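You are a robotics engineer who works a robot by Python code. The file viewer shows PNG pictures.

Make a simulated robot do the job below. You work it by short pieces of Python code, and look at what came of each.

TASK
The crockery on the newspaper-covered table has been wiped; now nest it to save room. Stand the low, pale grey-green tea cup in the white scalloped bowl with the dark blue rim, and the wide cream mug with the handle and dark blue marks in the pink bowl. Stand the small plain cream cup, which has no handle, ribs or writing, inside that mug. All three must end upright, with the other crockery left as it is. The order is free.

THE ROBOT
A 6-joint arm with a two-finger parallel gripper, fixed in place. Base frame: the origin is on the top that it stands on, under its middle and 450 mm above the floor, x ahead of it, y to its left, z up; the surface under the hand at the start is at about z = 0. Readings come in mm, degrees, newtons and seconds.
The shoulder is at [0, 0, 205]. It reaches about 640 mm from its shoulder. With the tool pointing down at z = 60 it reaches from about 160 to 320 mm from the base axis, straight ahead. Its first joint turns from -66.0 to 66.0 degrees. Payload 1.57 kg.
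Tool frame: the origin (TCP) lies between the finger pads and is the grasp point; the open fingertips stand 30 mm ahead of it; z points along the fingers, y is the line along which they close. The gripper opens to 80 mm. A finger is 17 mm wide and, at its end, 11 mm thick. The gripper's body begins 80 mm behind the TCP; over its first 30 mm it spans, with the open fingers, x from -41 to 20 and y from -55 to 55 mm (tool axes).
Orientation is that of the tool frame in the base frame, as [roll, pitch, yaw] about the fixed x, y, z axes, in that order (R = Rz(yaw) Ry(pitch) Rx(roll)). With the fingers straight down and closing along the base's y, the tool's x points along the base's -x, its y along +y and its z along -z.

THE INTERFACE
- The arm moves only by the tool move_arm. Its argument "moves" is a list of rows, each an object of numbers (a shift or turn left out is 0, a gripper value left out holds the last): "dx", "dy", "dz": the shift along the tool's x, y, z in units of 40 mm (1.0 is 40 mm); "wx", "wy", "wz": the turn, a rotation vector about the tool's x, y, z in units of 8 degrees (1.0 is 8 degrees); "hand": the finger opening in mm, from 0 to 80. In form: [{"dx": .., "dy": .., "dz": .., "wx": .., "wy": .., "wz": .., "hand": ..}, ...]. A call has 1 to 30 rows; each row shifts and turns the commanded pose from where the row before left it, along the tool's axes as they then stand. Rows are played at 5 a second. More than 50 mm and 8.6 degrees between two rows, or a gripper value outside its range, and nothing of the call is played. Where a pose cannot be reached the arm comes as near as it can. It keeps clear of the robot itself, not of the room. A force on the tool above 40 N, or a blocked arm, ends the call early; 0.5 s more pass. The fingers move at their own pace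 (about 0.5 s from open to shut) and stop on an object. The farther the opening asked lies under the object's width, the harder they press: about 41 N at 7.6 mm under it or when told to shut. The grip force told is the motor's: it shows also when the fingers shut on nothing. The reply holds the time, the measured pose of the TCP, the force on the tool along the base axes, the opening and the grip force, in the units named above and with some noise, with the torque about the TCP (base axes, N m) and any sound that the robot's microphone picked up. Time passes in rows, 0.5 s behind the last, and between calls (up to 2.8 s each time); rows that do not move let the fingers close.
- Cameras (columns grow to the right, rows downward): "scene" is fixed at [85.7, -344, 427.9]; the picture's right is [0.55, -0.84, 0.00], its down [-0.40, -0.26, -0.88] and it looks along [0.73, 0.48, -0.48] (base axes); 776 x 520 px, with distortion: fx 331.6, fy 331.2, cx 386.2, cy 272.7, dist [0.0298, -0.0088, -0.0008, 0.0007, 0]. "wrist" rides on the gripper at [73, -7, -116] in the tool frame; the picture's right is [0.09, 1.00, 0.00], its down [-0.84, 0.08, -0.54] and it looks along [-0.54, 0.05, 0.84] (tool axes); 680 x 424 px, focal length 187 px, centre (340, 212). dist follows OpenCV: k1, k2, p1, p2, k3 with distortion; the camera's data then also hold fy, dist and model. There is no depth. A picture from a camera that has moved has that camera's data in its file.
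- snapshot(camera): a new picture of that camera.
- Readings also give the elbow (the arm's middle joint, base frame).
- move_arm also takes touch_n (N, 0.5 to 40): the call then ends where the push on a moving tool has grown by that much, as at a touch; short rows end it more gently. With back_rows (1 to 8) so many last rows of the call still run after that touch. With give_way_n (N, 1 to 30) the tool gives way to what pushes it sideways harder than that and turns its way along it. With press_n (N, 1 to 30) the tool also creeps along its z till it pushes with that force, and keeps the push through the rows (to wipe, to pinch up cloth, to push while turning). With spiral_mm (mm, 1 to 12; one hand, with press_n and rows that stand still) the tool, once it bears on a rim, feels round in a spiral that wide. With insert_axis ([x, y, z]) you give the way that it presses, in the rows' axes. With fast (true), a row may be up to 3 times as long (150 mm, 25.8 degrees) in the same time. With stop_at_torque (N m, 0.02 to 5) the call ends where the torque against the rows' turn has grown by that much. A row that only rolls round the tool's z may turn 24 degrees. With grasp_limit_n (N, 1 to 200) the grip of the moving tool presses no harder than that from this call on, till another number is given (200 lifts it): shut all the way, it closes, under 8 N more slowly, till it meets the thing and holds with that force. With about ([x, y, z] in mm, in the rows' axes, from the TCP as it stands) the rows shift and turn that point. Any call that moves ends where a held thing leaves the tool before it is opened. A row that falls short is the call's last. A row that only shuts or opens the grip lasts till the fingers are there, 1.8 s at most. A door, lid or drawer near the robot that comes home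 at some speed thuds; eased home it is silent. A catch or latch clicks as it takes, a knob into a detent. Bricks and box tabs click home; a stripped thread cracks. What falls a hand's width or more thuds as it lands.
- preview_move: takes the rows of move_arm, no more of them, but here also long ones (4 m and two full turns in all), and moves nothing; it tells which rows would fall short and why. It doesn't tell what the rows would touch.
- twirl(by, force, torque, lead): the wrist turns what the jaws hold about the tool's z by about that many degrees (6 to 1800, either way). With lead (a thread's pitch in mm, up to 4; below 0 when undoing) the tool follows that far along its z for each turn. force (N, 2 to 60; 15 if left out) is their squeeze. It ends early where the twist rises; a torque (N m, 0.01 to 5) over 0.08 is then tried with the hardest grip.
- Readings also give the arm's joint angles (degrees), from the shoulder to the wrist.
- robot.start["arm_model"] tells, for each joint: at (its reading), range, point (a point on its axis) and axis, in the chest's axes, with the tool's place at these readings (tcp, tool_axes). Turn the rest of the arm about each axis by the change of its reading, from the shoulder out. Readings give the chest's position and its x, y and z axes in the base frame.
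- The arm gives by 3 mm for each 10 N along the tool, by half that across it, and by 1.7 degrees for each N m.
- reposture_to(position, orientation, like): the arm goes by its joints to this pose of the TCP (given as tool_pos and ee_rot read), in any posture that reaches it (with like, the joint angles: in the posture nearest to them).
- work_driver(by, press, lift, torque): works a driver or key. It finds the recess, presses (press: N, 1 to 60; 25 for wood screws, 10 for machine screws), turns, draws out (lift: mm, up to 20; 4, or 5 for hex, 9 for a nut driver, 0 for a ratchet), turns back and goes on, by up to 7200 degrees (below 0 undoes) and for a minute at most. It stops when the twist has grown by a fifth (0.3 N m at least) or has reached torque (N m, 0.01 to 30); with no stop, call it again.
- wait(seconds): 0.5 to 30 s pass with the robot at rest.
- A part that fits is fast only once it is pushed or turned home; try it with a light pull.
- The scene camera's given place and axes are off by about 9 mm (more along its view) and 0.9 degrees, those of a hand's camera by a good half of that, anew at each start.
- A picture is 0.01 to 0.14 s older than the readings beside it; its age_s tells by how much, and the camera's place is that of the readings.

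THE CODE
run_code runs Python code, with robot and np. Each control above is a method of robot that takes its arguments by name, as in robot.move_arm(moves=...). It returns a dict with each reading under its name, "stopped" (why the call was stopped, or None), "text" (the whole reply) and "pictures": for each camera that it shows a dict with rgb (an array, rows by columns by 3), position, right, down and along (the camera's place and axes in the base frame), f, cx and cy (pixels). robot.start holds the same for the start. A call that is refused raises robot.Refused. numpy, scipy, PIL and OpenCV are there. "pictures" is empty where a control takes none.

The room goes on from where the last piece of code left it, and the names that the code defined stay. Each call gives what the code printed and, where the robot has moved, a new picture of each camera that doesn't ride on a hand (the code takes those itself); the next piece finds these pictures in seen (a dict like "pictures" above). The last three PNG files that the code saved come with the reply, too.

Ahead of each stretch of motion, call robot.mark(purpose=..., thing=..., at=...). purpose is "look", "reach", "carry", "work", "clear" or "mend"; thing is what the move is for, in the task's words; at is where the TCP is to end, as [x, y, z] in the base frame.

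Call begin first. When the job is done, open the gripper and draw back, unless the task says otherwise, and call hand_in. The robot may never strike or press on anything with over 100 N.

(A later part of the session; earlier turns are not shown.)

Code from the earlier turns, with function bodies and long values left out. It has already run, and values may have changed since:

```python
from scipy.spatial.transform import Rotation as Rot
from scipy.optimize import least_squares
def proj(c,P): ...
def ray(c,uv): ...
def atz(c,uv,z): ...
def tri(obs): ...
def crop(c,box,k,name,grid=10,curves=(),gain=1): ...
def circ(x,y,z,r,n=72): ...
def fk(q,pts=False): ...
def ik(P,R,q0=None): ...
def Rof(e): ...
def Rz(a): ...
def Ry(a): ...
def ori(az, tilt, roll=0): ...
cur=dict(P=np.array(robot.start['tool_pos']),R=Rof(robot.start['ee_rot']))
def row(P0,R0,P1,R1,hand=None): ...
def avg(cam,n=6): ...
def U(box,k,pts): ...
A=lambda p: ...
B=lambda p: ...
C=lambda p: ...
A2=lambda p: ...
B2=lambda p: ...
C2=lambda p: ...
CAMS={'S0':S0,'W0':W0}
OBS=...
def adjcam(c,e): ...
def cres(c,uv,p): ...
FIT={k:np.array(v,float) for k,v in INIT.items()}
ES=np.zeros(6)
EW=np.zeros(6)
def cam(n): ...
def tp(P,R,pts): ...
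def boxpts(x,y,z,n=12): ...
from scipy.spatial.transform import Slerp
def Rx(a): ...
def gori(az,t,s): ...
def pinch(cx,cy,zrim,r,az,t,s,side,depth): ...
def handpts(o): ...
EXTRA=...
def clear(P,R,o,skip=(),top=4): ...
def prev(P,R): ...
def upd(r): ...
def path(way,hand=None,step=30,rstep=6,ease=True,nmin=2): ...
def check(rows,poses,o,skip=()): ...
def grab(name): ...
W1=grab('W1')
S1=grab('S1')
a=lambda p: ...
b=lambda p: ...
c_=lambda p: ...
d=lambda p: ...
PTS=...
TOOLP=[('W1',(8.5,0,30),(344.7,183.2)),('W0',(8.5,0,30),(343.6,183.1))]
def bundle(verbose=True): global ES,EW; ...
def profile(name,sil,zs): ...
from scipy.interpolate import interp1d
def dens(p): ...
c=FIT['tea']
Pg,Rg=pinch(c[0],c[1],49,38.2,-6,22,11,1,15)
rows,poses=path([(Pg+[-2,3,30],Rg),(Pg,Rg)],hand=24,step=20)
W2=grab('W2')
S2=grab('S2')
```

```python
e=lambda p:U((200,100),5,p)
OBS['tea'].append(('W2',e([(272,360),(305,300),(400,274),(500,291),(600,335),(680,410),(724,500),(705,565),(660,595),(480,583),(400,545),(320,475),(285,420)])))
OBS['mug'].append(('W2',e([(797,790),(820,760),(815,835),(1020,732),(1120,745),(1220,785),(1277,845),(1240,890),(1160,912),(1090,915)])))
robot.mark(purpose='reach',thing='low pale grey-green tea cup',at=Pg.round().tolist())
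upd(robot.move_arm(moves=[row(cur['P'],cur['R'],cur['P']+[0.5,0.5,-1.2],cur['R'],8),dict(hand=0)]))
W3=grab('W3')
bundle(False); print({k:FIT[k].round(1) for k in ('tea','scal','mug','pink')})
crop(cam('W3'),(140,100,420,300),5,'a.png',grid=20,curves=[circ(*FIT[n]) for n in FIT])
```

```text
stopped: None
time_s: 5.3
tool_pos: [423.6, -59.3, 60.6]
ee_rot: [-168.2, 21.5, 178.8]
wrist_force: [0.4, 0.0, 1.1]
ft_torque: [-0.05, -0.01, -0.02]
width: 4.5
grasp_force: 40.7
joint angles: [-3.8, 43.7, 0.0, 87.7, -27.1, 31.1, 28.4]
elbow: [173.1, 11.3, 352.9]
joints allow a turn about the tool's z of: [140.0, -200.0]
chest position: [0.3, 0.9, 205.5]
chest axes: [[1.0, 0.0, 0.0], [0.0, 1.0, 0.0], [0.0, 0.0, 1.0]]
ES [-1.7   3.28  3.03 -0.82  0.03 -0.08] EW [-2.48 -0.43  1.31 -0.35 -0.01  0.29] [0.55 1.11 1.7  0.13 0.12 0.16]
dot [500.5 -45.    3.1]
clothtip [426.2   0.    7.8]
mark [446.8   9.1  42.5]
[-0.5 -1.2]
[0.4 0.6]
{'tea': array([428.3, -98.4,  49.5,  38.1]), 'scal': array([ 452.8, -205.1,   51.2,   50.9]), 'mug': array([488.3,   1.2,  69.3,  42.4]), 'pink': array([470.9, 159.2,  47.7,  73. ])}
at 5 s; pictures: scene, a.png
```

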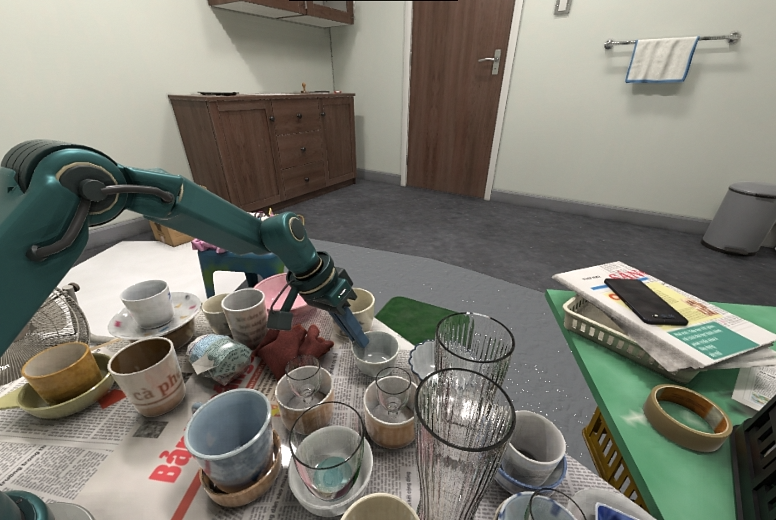

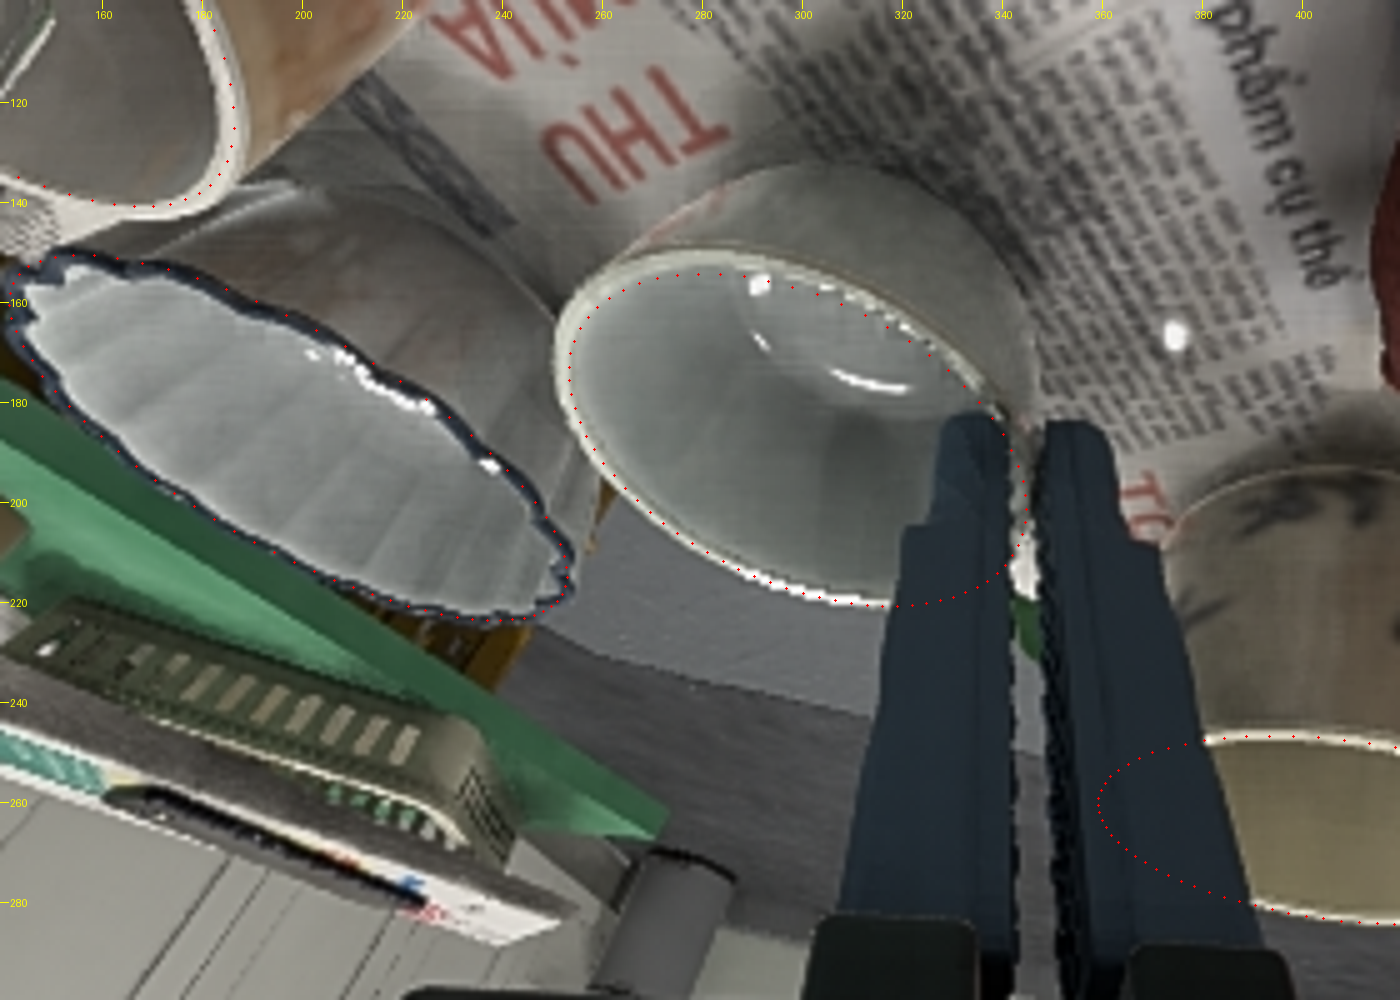

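```python
P0,R0=cur['P'].copy(),cur['R'].copy()
held=R0.T@(np.array([426.8,-99.5,49.3])-P0)     # rim centre in the tool frame
R1=Rz(-5)@R0
Pa=np.array([452.5,-206.5,49.3+66])-R1@held
rows,poses=path([(P0+[0,0,35],R0),(P0+[3,-18,66],Rz(-1)@R0),((P0+Pa)/2+[0,-10,37],Rz(-3)@R0),(Pa,R1)],step=20)
check(rows,poses,5,('tea','scal'))
robot.mark(purpose='carry',thing='low pale grey-green tea cup',at=Pa.round().tolist())
upd(robot.move_arm(moves=rows)); print(Pa)
W4=grab('W4'); S4=grab('S4')
hc=cur['P']+cur['R']@held
crop(W4,(180,60,460,260),5,'a.png',grid=20,curves=[circ(*FIT['scal']),circ(*hc,38.2)])
crop(S4,(320,230,540,400),6,'b.png',curves=[circ(*hc,38.2)])
```

```text
11 rows; every row is in reach
least clearance [(23, 'fing', 'mug', 0), (26, 'fing', 'mug', 1), (26, 'fing', 'mug', 2)]
stopped: None
time_s: 8.0
tool_pos: [451.6, -165.9, 126.0]
ee_rot: [-168.2, 21.7, 173.4]
wrist_force: [0.5, -0.3, -0.9]
ft_torque: [0.06, -0.01, 0.04]
width: 4.4
grasp_force: 40.8
joint angles: [10.8, 54.8, 0.0, 43.3, -12.0, 60.0, 2.1]
elbow: [195.6, -37.7, 319.3]
joints allow a turn about the tool's z of: [170.0, -170.0]
chest position: [0.3, 0.9, 205.5]
chest axes: [[1.0, 0.0, 0.0], [0.0, 1.0, 0.0], [0.0, 0.0, 1.0]]
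[ 452.81583782 -166.17407476  126.6       ]
at 8 s; pictures: scene, a.png, b.png
```

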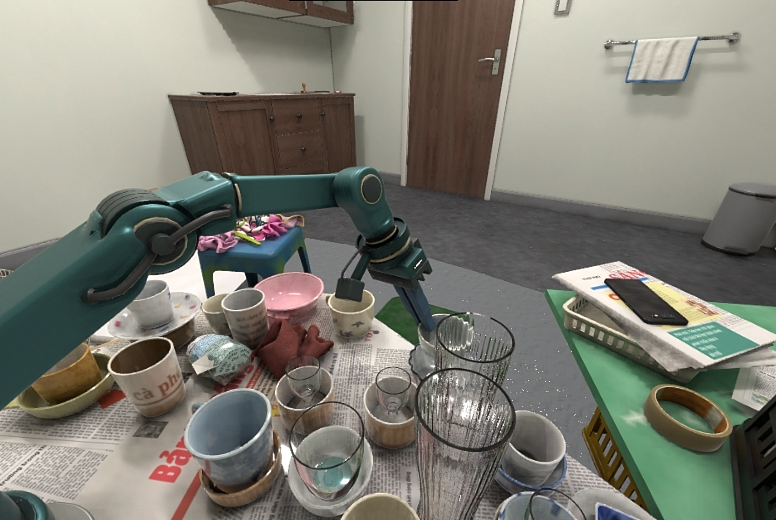

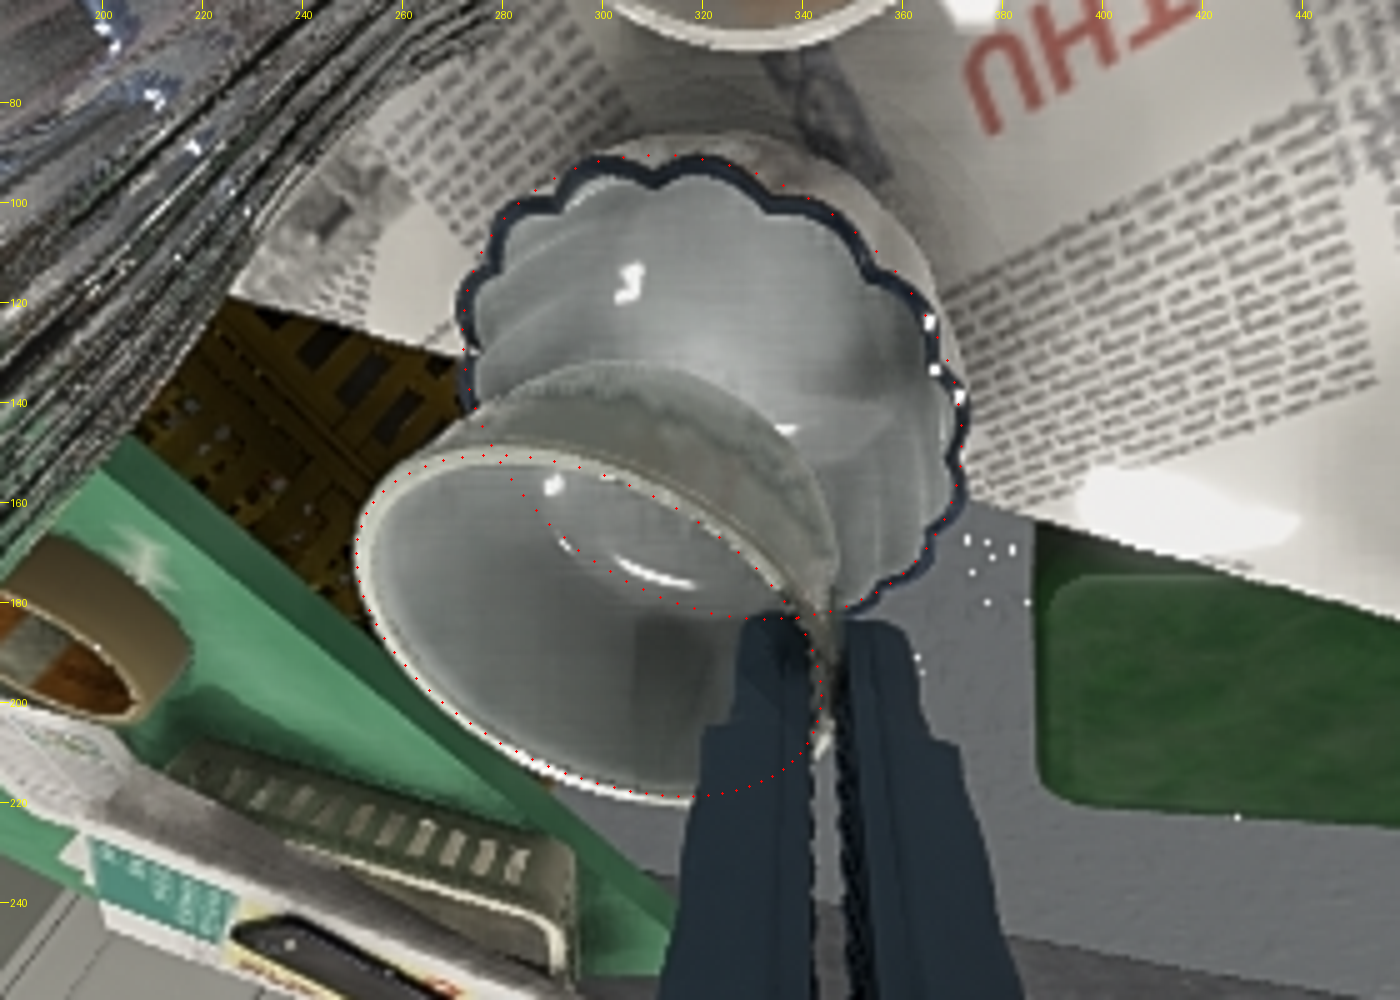

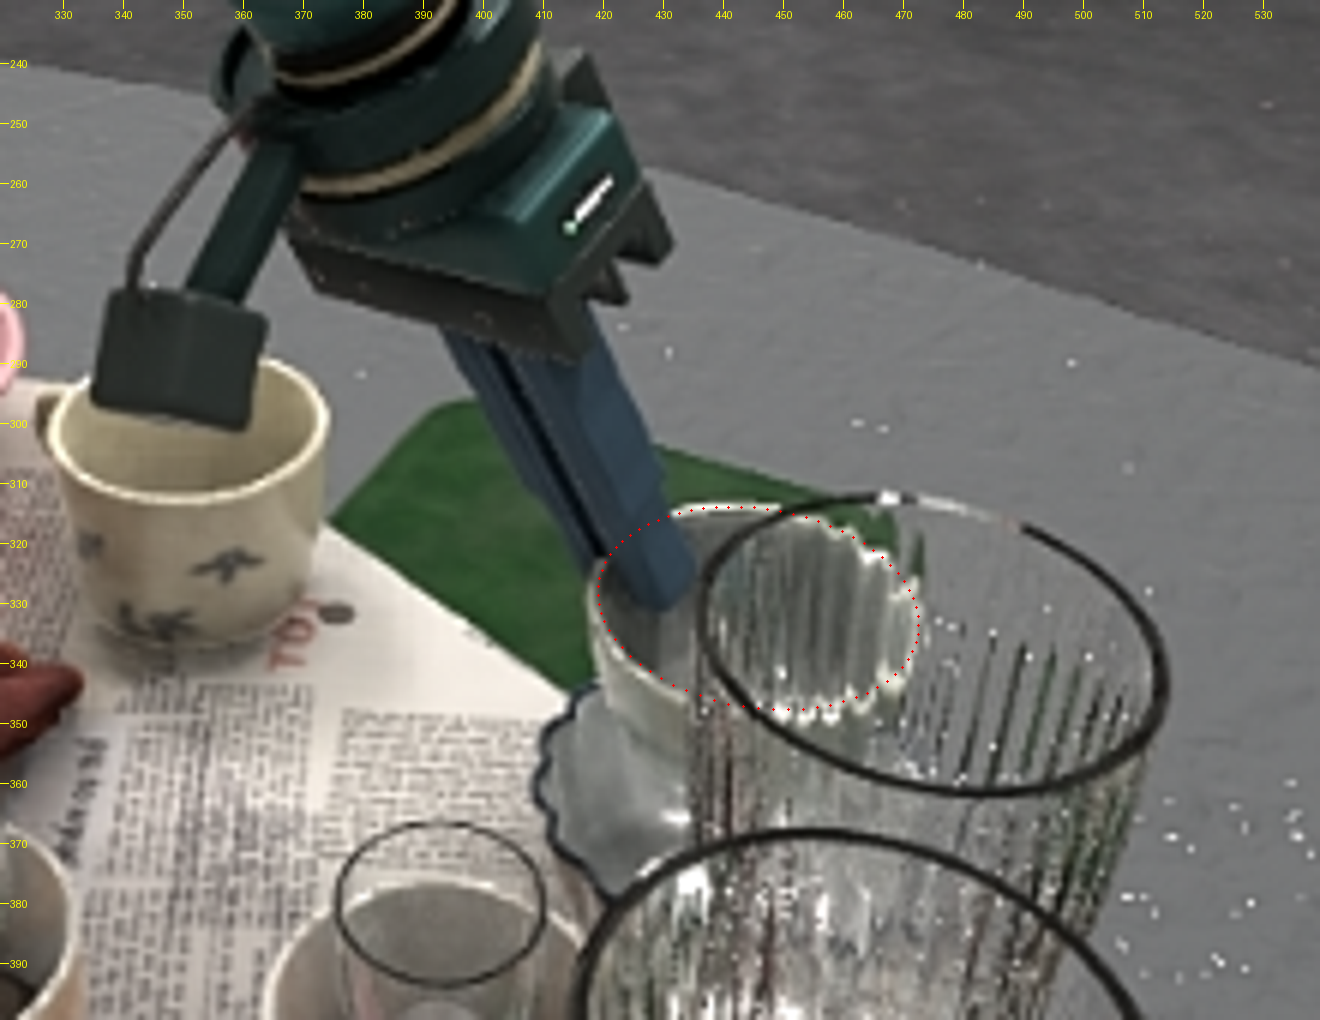

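```python
f_=lambda p:U((180,60),5,p); g_=lambda p:U((140,100),5,p)
OBS['scal'].append(('W4',f_([(470,390),(463,320),(490,270),(510,212),(560,200),(600,163),(655,178),(710,164),(770,203),(830,212),(872,272),(925,305),(935,370),(962,420),(960,490),(925,560),(870,600)])))
OBS['scal'].append(('W3',g_([(15,320),(60,258),(180,272),(300,328),(400,385),(500,465),(565,550),(555,598),(480,619),(380,600),(280,555),(170,490),(70,405)])))
PTS['dot'].append(('S4',U((320,230),6,[(337,612)])[0]))
bundle(False); print({k:FIT[k].round(1) for k in ('tea','scal','mug','pink','ram2')})
for l in profile('scal',[('W1',a(dens([(230,208),(320,170),(400,160),(480,175),(560,215),(640,280),(700,355),(730,440),(735,520)]))),('W4',f_(dens([(610,150),(680,134),(760,133),(830,160),(890,215),(935,280),(962,360)]))),('W3',g_(dens([(320,185),(390,195),(450,220),(510,265),(555,315)])))],range(50,-1,-4)): print(l)
for dy in (0,3,5,7):
    Pt=np.array([*(FIT['scal'][:2]+(Rz(-11)@[0,-dy,0])[:2]),49.3+7])-cur['R']@held
    for o in (4.4,9):
        p=tp(Pt,cur['R'],boxpts((-8.5,8.5),(o/2,o/2+11),(0,30),16)); rr=np.hypot(*(p[:,:2]-FIT['scal'][:2]).T)
        print(dy,o,[(z,round(rr[(p[:,2]<z+2)&(p[:,2]>z-2)].max(),1)) for z in (50,46,42,38)],p[:,2].min().round(1))
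```

```text
ES [-1.58  2.63  3.02 -0.87 -0.   -0.18] EW [-2.46 -0.4   1.18 -0.36 -0.01  0.17] [0.54 1.08 1.64 0.13 0.11 0.14]
dot [501.3 -45.    2.9]
clothtip [ 4.261e+02 -1.000e-01  7.900e+00]
mark [446.6   9.1  42.5]
[-0.4 -1.2]
[0.4 0.6]
{'tea': array([428.3, -98.5,  49.6,  38.1]), 'scal': array([ 453.5, -205.2,   51.5,   50.9]), 'mug': array([488.2,   1.2,  69.3,  42.4]), 'pink': array([471. , 159.7,  47. ,  73.1]), 'ram2': array([ 346.6, -183. ,   59.1,   38.2])}
(50, [52.6, 52.5, 83.7])
(46, [50.7, 51.3, 78.3])
(42, [49.3, 50.2, 73.1])
(38, [48.3, 49.1, 67.9])
(34, [47.6, 47.9, 62.9])
(30, [46.8, 46.8, 58.0])
(26, [45.5, 45.5, 53.4])
(22, [43.7, 44.1, 49.0])
(18, [42.0, 42.4, 45.0])
(14, [39.3, 40.7, 41.4])
(10, [36.3, 38.9, 38.3])
(6, [32.6, 37.1, 33.4])
(2, [28.8, 35.4, 28.4])
0 4.4 [(50, np.float64(51.0)), (46, np.float64(50.0)), (42, np.float64(49.6)), (38, np.float64(48.6))] 34.6
0 9 [(50, np.float64(53.2)), (46, np.float64(52.4)), (42, np.float64(51.8)), (38, np.float64(51.0))] 34.2
3 4.4 [(50, np.float64(48.1)), (46, np.float64(47.1)), (42, np.float64(46.7)), (38, np.float64(45.6))] 34.6
3 9 [(50, np.float64(50.3)), (46, np.float64(49.5)), (42, np.float64(48.9)), (38, np.float64(48.1))] 34.2
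5 4.4 [(50, np.float64(46.1)), (46, np.float64(45.1)), (42, np.float64(44.8)), (38, np.float64(43.6))] 34.6
5 9 [(50, np.float64(48.3)), (46, np.float64(47.5)), (42, np.float64(47.0)), (38, np.float64(46.2))] 34.2
7 4.4 [(50, np.float64(44.2)), (46, np.float64(43.2)), (42, np.float64(42.8)), (38, np.float64(41.7))] 34.6
7 9 [(50, np.float64(46.4)), (46, np.float64(45.5)), (42, np.float64(45.0)), (38, np.float64(44.2))] 34.2
at 8 s; pictures: none, as the robot has not moved
```

```python
def rows_to(pts,R=None,hand=None):
    rows=[]; P,Rc=cur['P'],cur['R']
    for i,p in enumerate(pts):
        Rn=Rc if R is None else (R[i] if isinstance(R,list) else R)
        rows.append(row(P,Rc,p,Rn,hand)); P,Rc=np.array(p,float),Rn
    return rows
xy=(FIT['scal'][:2]+(Rz(-11)@[0,-4,0])[:2])-(cur['R']@held)[:2]
print(xy)
robot.mark(purpose='carry',thing='low pale grey-green tea cup',at=[round(xy[0]),round(xy[1]),67])
r=robot.move_arm(moves=rows_to([(*(xy*.7+cur['P'][:2]*.3),118),(*xy,105),(*xy,94),(*xy,86)])); upd(r)
r=robot.move_arm(moves=rows_to([(*xy,z) for z in [82,78,75,73,71.5,70,68.5,67,65.5,64,62.5,61,59.5]]),touch_n=2.5); upd(r)
W5=grab('W5'); S5=grab('S5')
hc=cur['P']+cur['R']@held
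crop(W5,(200,100,420,260),6,'a.png',grid=20,curves=[circ(*FIT['scal']),circ(*hc,38.2)])
crop(S5,(340,260,520,400),6,'b.png',curves=[circ(*hc,38.2)])
```

```text
[ 453.24798389 -168.77188821]
stopped: None
time_s: 9.4
tool_pos: [451.0, -167.9, 85.9]
ee_rot: [-168.1, 21.7, 173.5]
wrist_force: [1.0, 0.1, -0.5]
ft_torque: [0.05, -0.02, 0.02]
width: 4.4
grasp_force: 40.8
joint angles: [11.1, 56.2, 0.0, 52.4, -13.5, 49.6, 4.4]
elbow: [196.0, -38.0, 310.3]
joints allow a turn about the tool's z of: [160.0, -170.0]
chest position: [0.3, 0.9, 205.5]
chest axes: [[1.0, 0.0, 0.0], [0.0, 1.0, 0.0], [0.0, 0.0, 1.0]]
stopped: stopped in row 10: the force on the tool changed by as much as was asked; the commanded pose now lies on the row's line, as far along as the tool got
time_s: 11.9
tool_pos: [456.2, -171.0, 68.9]
ee_rot: [-167.8, 21.7, 173.4]
wrist_force: [0.0, -0.1, 0.6]
ft_torque: [0.0, 0.01, 0.03]
width: 4.4
grasp_force: 40.8
joint angles: [11.3, 59.1, 0.0, 51.9, -14.0, 47.3, 5.1]
elbow: [203.1, -36.9, 300.1]
joints allow a turn about the tool's z of: [160.0, -170.0]
chest position: [0.3, 0.9, 205.5]
chest axes: [[1.0, 0.0, 0.0], [0.0, 1.0, 0.0], [0.0, 0.0, 1.0]]
stopped in row 10: the force on the tool changed by as much as was asked; the commanded pose now lies on the row's line, as far along as the tool got
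at 12 s; pictures: scene, a.png, b.png
```

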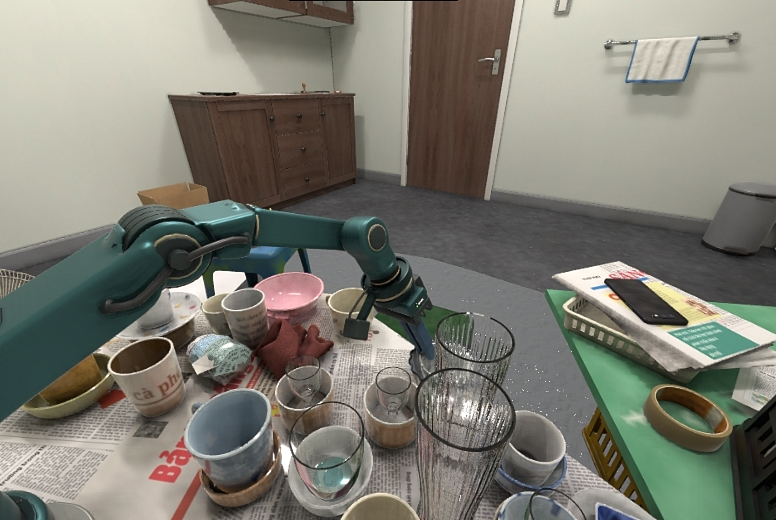

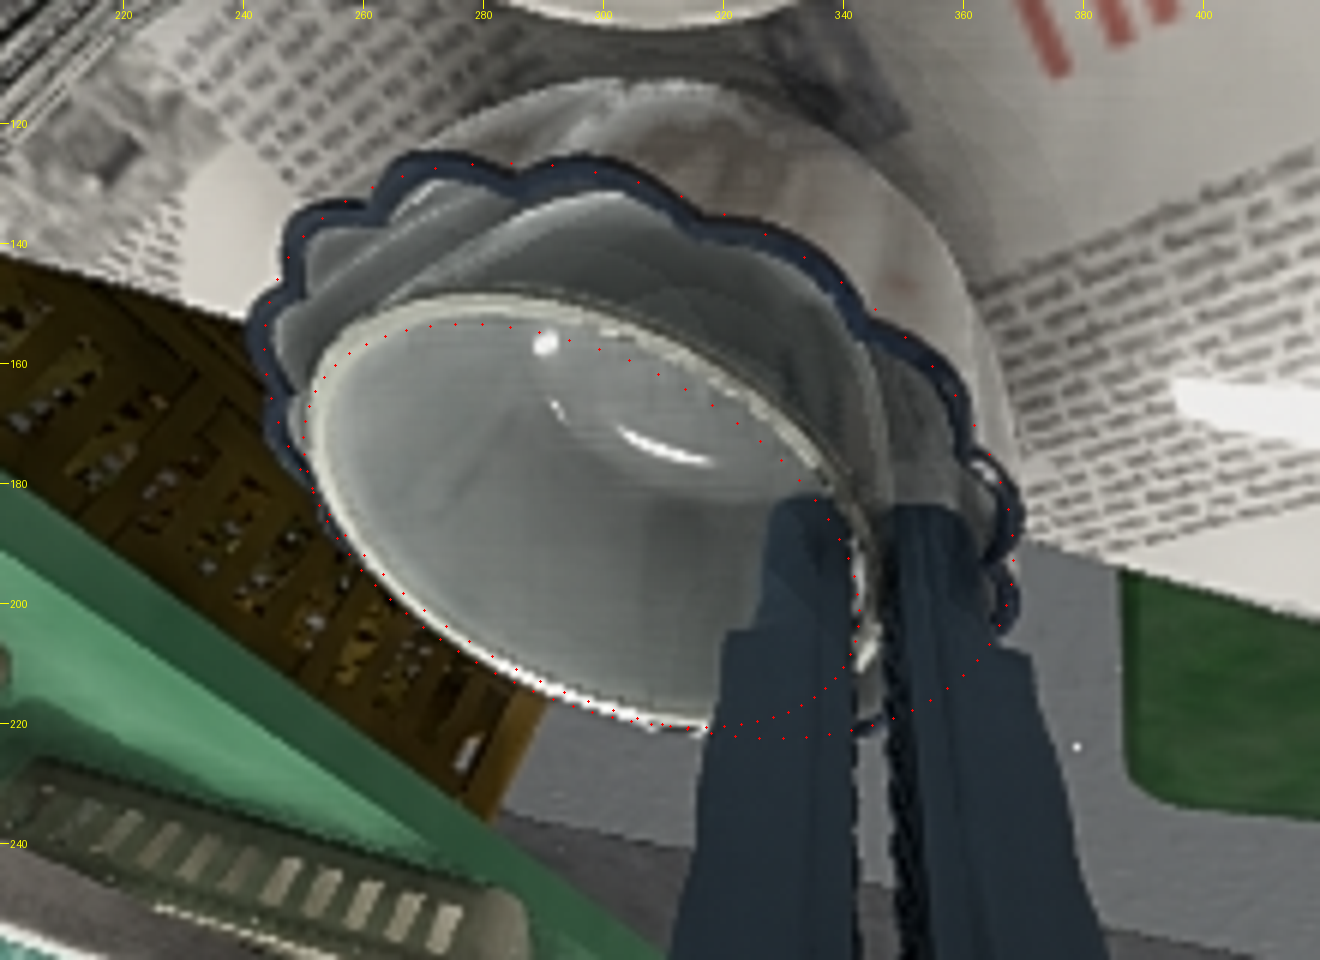

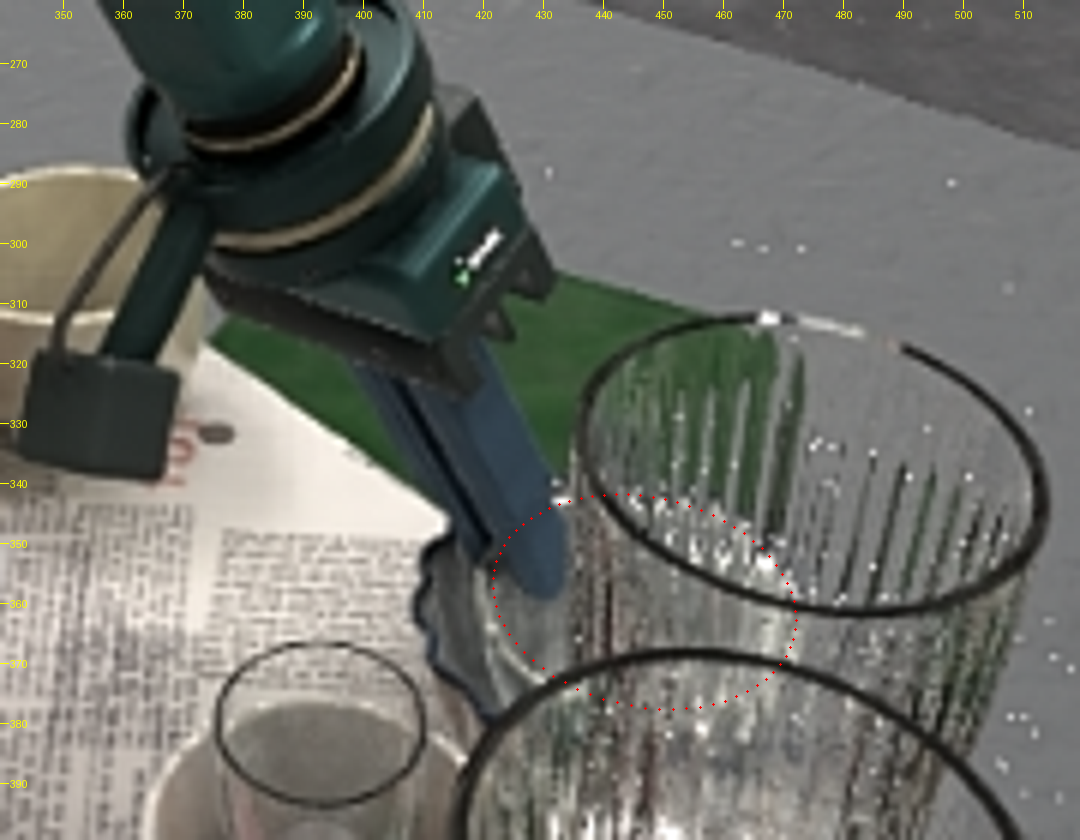

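```python
h_=lambda p:U((320,230),6,p)
print('mug')
for l in profile('mug',[('S4',h_(dens([(48,425),(62,490),(76,560),(90,605),(125,638),(180,650)]))),('S4',h_(dens([(331,420),(325,490),(316,560),(302,600),(260,635),(200,650)]))),('W2',e(dens([(1283,845),(1265,760),(1243,660),(1220,570),(1190,515),(1130,478),(1050,463),(960,472),(895,503)])))],range(68,-1,-6)): print(l)
print('handle',tri([(cam('W0'),(387.8,255.3)),(cam('W1'),(448.7,204.5)),(cam('W2'),(474.9,259.5))]))
print('pink')
for l in profile('pink',[('S0',B(dens([(1250,280),(1215,360),(1170,440),(1100,500),(1000,545),(900,570)]))),('W1',b(dens([(495,850),(525,770),(570,705),(650,645),(760,600)])))],range(46,-1,-5)): print(l)
crop(S4,(100,265,330,375),6,'a.png')
```

```text
mug
(68, [43.4, 44.7, 43.5])
(62, [42.8, 44.2, 43.2])
(56, [42.3, 43.7, 42.8])
(50, [41.7, 43.2, 42.4])
(44, [41.3, 42.7, 42.1])
(38, [40.8, 42.0, 41.7])
(32, [40.3, 41.3, 41.2])
(26, [39.8, 40.5, 40.7])
(20, [39.1, 39.8, 40.1])
(14, [38.1, 38.5, 39.5])
(8, [36.3, 36.1, 36.5])
(2, [30.6, 29.9, 30.8])
handle (array([484.72411213,  65.79568059,  49.66338864]), [array([ 0.3, -0.4]), array([-0. ,  0.4]), array([-1.4,  0.4])])
pink
(46, [71.2, 74.9])
(41, [68.9, 72.7])
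(36, [66.4, 70.6])
(31, [63.6, 68.5])
(26, [60.8, 66.2])
(21, [57.7, 63.1])
(16, [52.9, 59.2])
(11, [46.7, 54.2])
(6, [40.2, 49.2])
(1, [33.7, 44.2])
at 12 s; pictures: a.png
```

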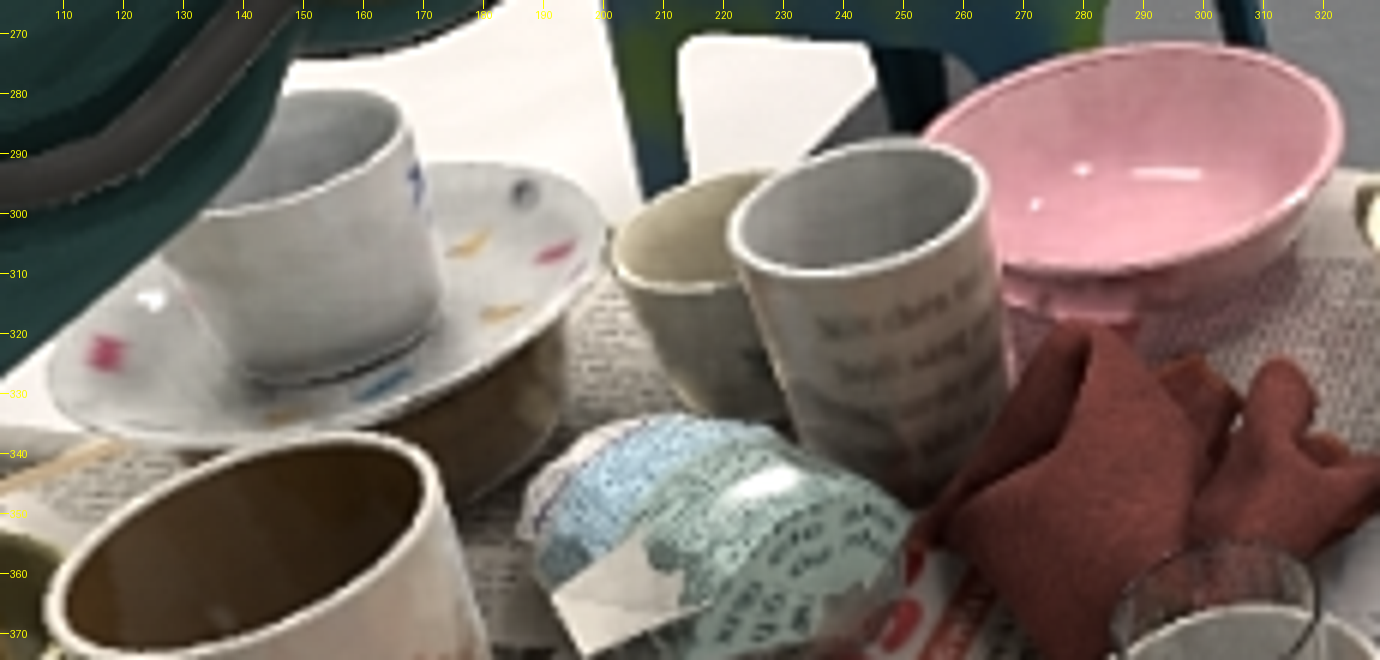

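```python
c=FIT['mug']; k=FIT['pink']
for t in (20,22,24):
  for az0,az1 in ((3,15),(3,22)):
    for nm,cc,zr,az in (('pick',c,69,az0),('lift',c,132,az0),('over',k,132,az1),('place',k,76,az1)):
        P,R=pinch(cc[0],cc[1],zr,42.4,az,t,5,-1,21); q,er=ik(P,R)
        print(t,az,nm,P.round(),q.round(),prev(P,R),clear(P,R,20,('tea','mug','pink'),2))
```

```text
20 3 pick [484. -42.  76.] [ 3. 70.  0. 21.  7. 70. -7.] every row is in reach [(49, 'cam', 'st1'), (64, 'fing', 'cloth')]
20 3 lift [484. -42. 139.] [ 3. 66.  0. 11.  7. 81. -5.] would fall short: row 1 (row 1: the arm is stretched; short by 46.0 mm and 7.0 degrees; no clear posture reach [(90, 'fing', 'cloth'), (110, 'cam', 'st1')]
20 15 over [476. 116. 139.] [-17.  66.   0.  12.   4.  80.   3.] would fall short: row 1 (row 1: the arm is stretched; short by 38.0 mm and 4.0 degrees; no clear posture reach [(81, 'fing', 'pat'), (83, 'fing', 'cloth')]
20 15 place [476. 116.  83.] [-17.  73.   0.  12.   4.  74.   2.] every row is in reach [(52, 'cam', 'pat'), (58, 'fing', 'cloth')]
20 3 pick [484. -42.  76.] [ 3. 70.  0. 21.  7. 70. -7.] every row is in reach [(49, 'cam', 'st1'), (64, 'fing', 'cloth')]
20 3 lift [484. -42. 139.] [ 3. 66.  0. 11.  7. 81. -5.] would fall short: row 1 (row 1: the arm is stretched; short by 46.0 mm and 7.0 degrees; no clear posture reach [(90, 'fing', 'cloth'), (110, 'cam', 'st1')]
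20 22 over [481. 117. 139.] [-16.  67.   0.  11.   7.  79.  -5.] would fall short: row 1 (row 1: the arm is stretched; short by 62.0 mm and 8.0 degrees; no clear posture reach [(84, 'fing', 'pat'), (89, 'fing', 'cloth')]
20 22 place [481. 117.  83.] [-15.  74.   0.  11.   7.  74.  -6.] would fall short: row 1 (row 1: the arm is stretched; short by 23.0 mm and 3.0 degrees; no clear posture reach [(54, 'cam', 'pat'), (66, 'body', 'pat')]
22 3 pick [483. -42.  76.] [ 3. 64.  0. 35.  8. 60. -8.] every row is in reach [(43, 'cam', 'st1'), (64, 'fing', 'cloth')]
22 3 lift [483. -42. 139.] [ 3. 66.  0. 11.  7. 80. -5.] would fall short: row 1 (row 1: the arm is stretched; short by 13.0 mm and 2.0 degrees; no clear posture reach [(90, 'fing', 'cloth'), (104, 'cam', 'st1')]
22 15 over [475. 116. 139.] [-17.  66.   0.  12.   4.  79.   3.] would fall short: row 1 (row 1: the arm is stretched; short by 13.0 mm and 1.0 degrees; no clear posture reach [(81, 'fing', 'pat'), (83, 'fing', 'cloth')]
22 15 place [475. 116.  83.] [-17.  63.   0.  34.   5.  60.   1.] every row is in reach [(47, 'cam', 'pat'), (57, 'fing', 'cloth')]
22 3 pick [483. -42.  76.] [ 3. 64.  0. 35.  8. 60. -8.] every row is in reach [(43, 'cam', 'st1'), (64, 'fing', 'cloth')]
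22 3 lift [483. -42. 139.] [ 3. 66.  0. 11.  7. 80. -5.] would fall short: row 1 (row 1: the arm is stretched; short by 13.0 mm and 2.0 degrees; no clear posture reach [(90, 'fing', 'cloth'), (104, 'cam', 'st1')]
22 22 over [481. 117. 139.] [-15.  67.   0.  11.   7.  78.  -5.] would fall short: row 1 (row 1: the arm is stretched; short by 38.0 mm and 5.0 degrees; no clear posture reach [(83, 'fing', 'pat'), (89, 'fing', 'cloth')]
22 22 place [481. 117.  83.] [-15.  74.   0.  11.   7.  73.  -7.] every row is in reach [(50, 'cam', 'pat'), (63, 'body', 'pat')]
24 3 pick [483. -42.  75.] [ 4. 60.  0. 44.  9. 53. -9.] every row is in reach [(37, 'cam', 'st1'), (63, 'fing', 'cloth')]
24 3 lift [483. -42. 138.] [ 4. 61.  0. 23.  8. 72. -6.] every row is in reach [(90, 'fing', 'cloth'), (98, 'cam', 'st1')]
24 15 over [475. 116. 138.] [-17.  61.   0.  24.   4.  71.   2.] every row is in reach [(80, 'fing', 'pat'), (83, 'fing', 'cloth')]
24 15 place [475. 116.  82.] [-17.  59.   0.  43.   5.  53.   1.] every row is in reach [(42, 'cam', 'pat'), (56, 'fing', 'cloth')]
24 3 pick [483. -42.  75.] [ 4. 60.  0. 44.  9. 53. -9.] every row is in reach [(37, 'cam', 'st1'), (63, 'fing', 'cloth')]
24 3 lift [483. -42. 138.] [ 4. 61.  0. 23.  8. 72. -6.] every row is in reach [(90, 'fing', 'cloth'), (98, 'cam', 'st1')]
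24 22 over [480. 117. 138.] [-15.  67.   0.  11.   7.  78.  -6.] would fall short: row 1 (row 1: the arm is stretched; short by 18.0 mm and 2.0 degrees; no clear posture reach [(82, 'fing', 'pat'), (89, 'fing', 'cloth')]
24 22 place [480. 117.  82.] [-15.  65.   0.  32.   8.  61.  -9.] every row is in reach [(45, 'cam', 'pat'), (59, 'body', 'pat')]
at 12 s; pictures: scene
```

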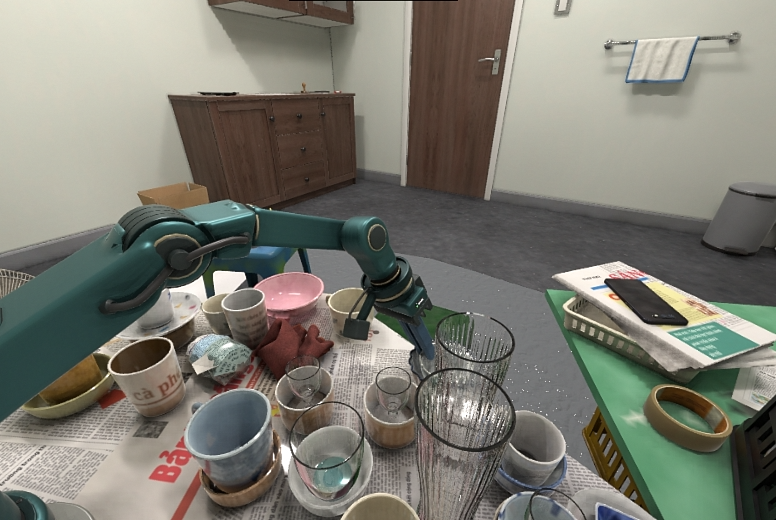

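```python
robot.mark(purpose='clear',thing='low pale grey-green tea cup',at=(cur['P']+[0,0,0]).round().tolist())
upd(robot.move_arm(moves=[dict(hand=12)]))
W6=grab('W6')
hc=cur['P']+cur['R']@held
crop(W6,(200,100,420,260),6,'a.png',grid=20,curves=[circ(*FIT['scal']),circ(*hc,38.2)])
```

```text
stopped: None
time_s: 12.7
tool_pos: [455.8, -168.1, 68.5]
ee_rot: [-167.9, 21.6, 173.4]
wrist_force: [-0.5, 0.1, -0.6]
mean force: [0.13, 0.14, 0.08]
ft_torque: [0.02, -0.05, -0.01]
width: 12.4
grasp_force: 0.0
joint angles: [11.2, 59.3, 0.0, 51.5, -14.0, 47.6, 5.1]
elbow: [203.1, -36.9, 300.1]
joints allow a turn about the tool's z of: [160.0, -170.0]
chest position: [0.3, 0.9, 205.5]
chest axes: [[1.0, 0.0, 0.0], [0.0, 1.0, 0.0], [0.0, 0.0, 1.0]]
at 13 s; pictures: scene, a.png
```

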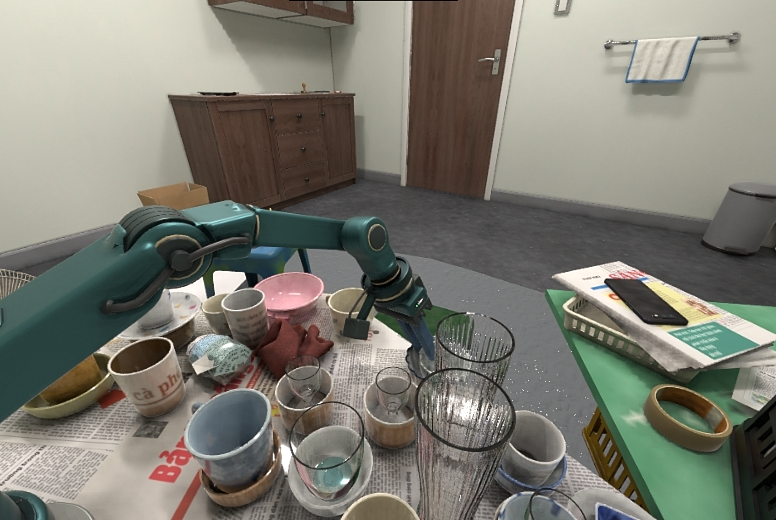

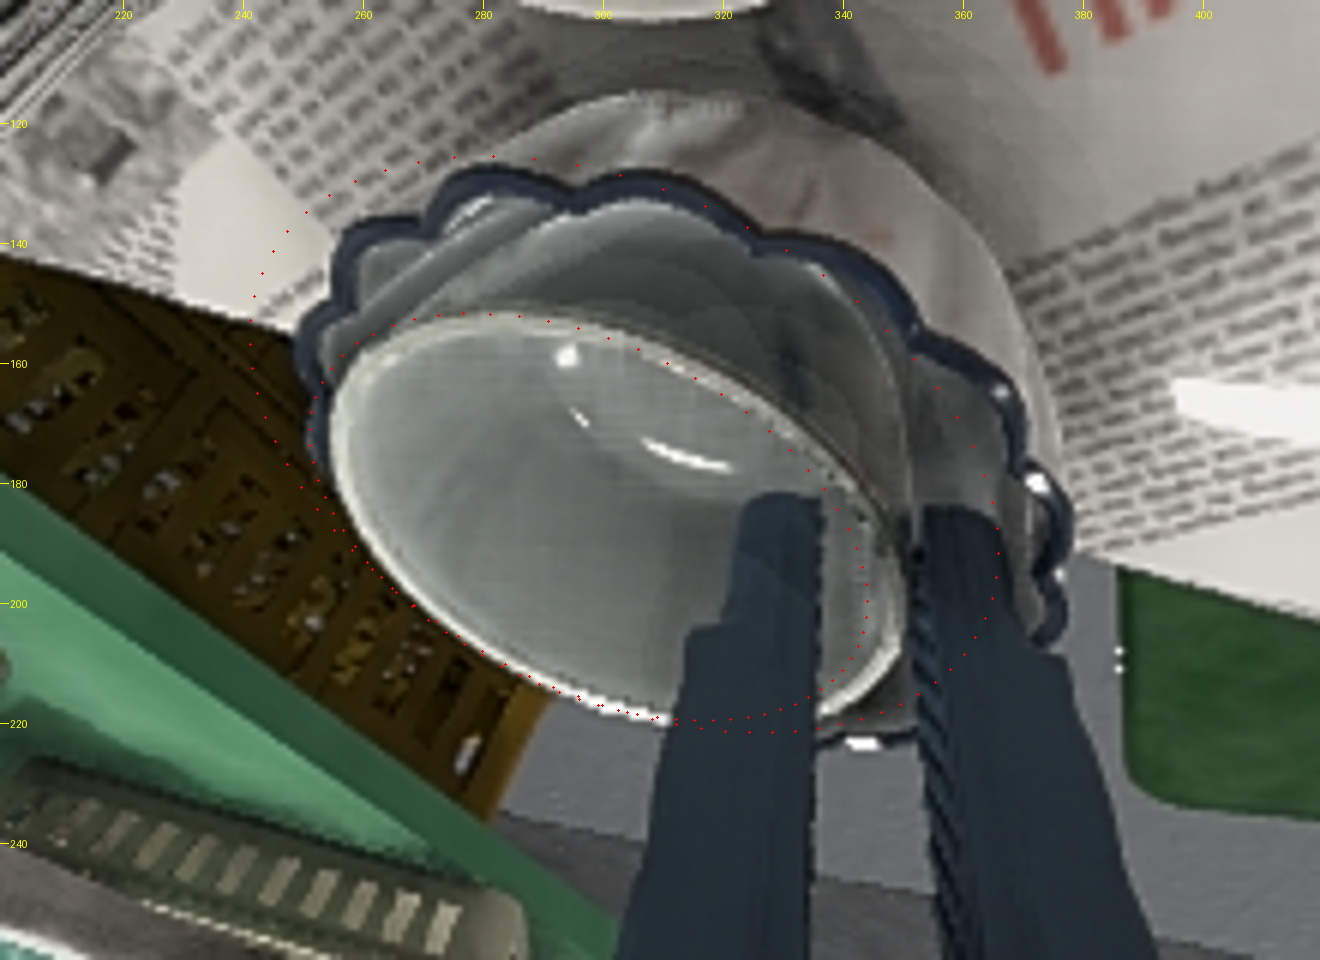

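```python
L=[robot.snapshot(camera='wrist')['pictures']['wrist']['position'] for _ in range(4)]; print(np.array(L))
cur['P']=np.array([455.8,-169.5,68.7]); P0,R0=cur['P'].copy(),cur['R'].copy()
w=Rz(-11)@np.array([0,np.sin(np.radians(13)),np.cos(np.radians(13))])
c=FIT['mug']; Pg,Rg=pinch(c[0],c[1],69,42.4,1,26,5,-1,21); Pp=Pg+[-5,-3,45]
sl=Slerp([0,1],Rot.from_matrix([R0,Rg]))
r1=rows_to([P0+w*6,P0+w*17,P0+w*32],hand=12)
cur['P']=P0+w*32
r2,poses=path([(P0+[3,25,54],sl(.12).as_matrix()),((P0+Pp)/2+[0,10,36],sl(.55).as_matrix()),(Pp,Rg)],hand=24,step=26,rstep=5)
r2[0]['hand']=12
cur['P']=P0
check(r1+r2,poses,24,('tea','scal'))
robot.mark(purpose='clear',thing='low pale grey-green tea cup',at=(P0+w*32).round().tolist())
upd(robot.move_arm(moves=r1))
cur['P'],cur['R']=P0+w*32,R0
robot.mark(purpose='reach',thing='wide cream mug',at=Pp.round().tolist())
upd(robot.move_arm(moves=r2)); print(Pp)
CMD=(Pp.copy(),Rg.copy())
W7=grab('W7'); S7=grab('S7')
crop(W7,(120,60,620,300),3,'a.png',grid=20,curves=[circ(*FIT[n]) for n in FIT])
crop(S7,(320,260,520,400),6,'b.png')
```

```text
[[ 347.9 -138.2  149. ]
 [ 347.9 -138.2  149. ]
 [ 347.9 -138.2  149. ]
 [ 347.9 -138.2  149. ]]
10 rows; every row is in reach
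least clearance [(21, 'fing', 'mug', 6), (25, 'fing', 'mug', 5), (30, 'fing', 'mug', 4)]
stopped: None
time_s: 13.8
tool_pos: [456.7, -161.8, 99.8]
ee_rot: [-167.9, 21.7, 173.4]
wrist_force: [-0.2, 0.0, -0.1]
ft_torque: [-0.02, 0.03, 0.01]
width: 12.4
grasp_force: 0.0
joint angles: [10.0, 56.8, 0.0, 47.5, -13.3, 54.1, 4.5]
elbow: [200.5, -34.2, 309.9]
joints allow a turn about the tool's z of: [160.0, -170.0]
chest position: [0.3, 0.9, 205.5]
chest axes: [[1.0, 0.0, 0.0], [0.0, 1.0, 0.0], [0.0, 0.0, 1.0]]
stopped: None
time_s: 15.7
tool_pos: [476.2, -44.6, 121.6]
ee_rot: [174.2, 25.8, 178.7]
wrist_force: [0.2, -0.1, -0.2]
ft_torque: [0.04, -0.01, 0.03]
width: 24.7
grasp_force: 0.0
joint angles: [3.6, 51.4, 0.0, 48.8, 8.3, 54.5, -6.8]
elbow: [188.3, -11.0, 331.1]
joints allow a turn about the tool's z of: [180.0, -160.0]
chest position: [0.3, 0.9, 205.5]
chest axes: [[1.0, 0.0, 0.0], [0.0, 1.0, 0.0], [0.0, 0.0, 1.0]]
[475.95548338 -44.8047011  119.94112725]
at 16 s; pictures: scene, a.png, b.png
```

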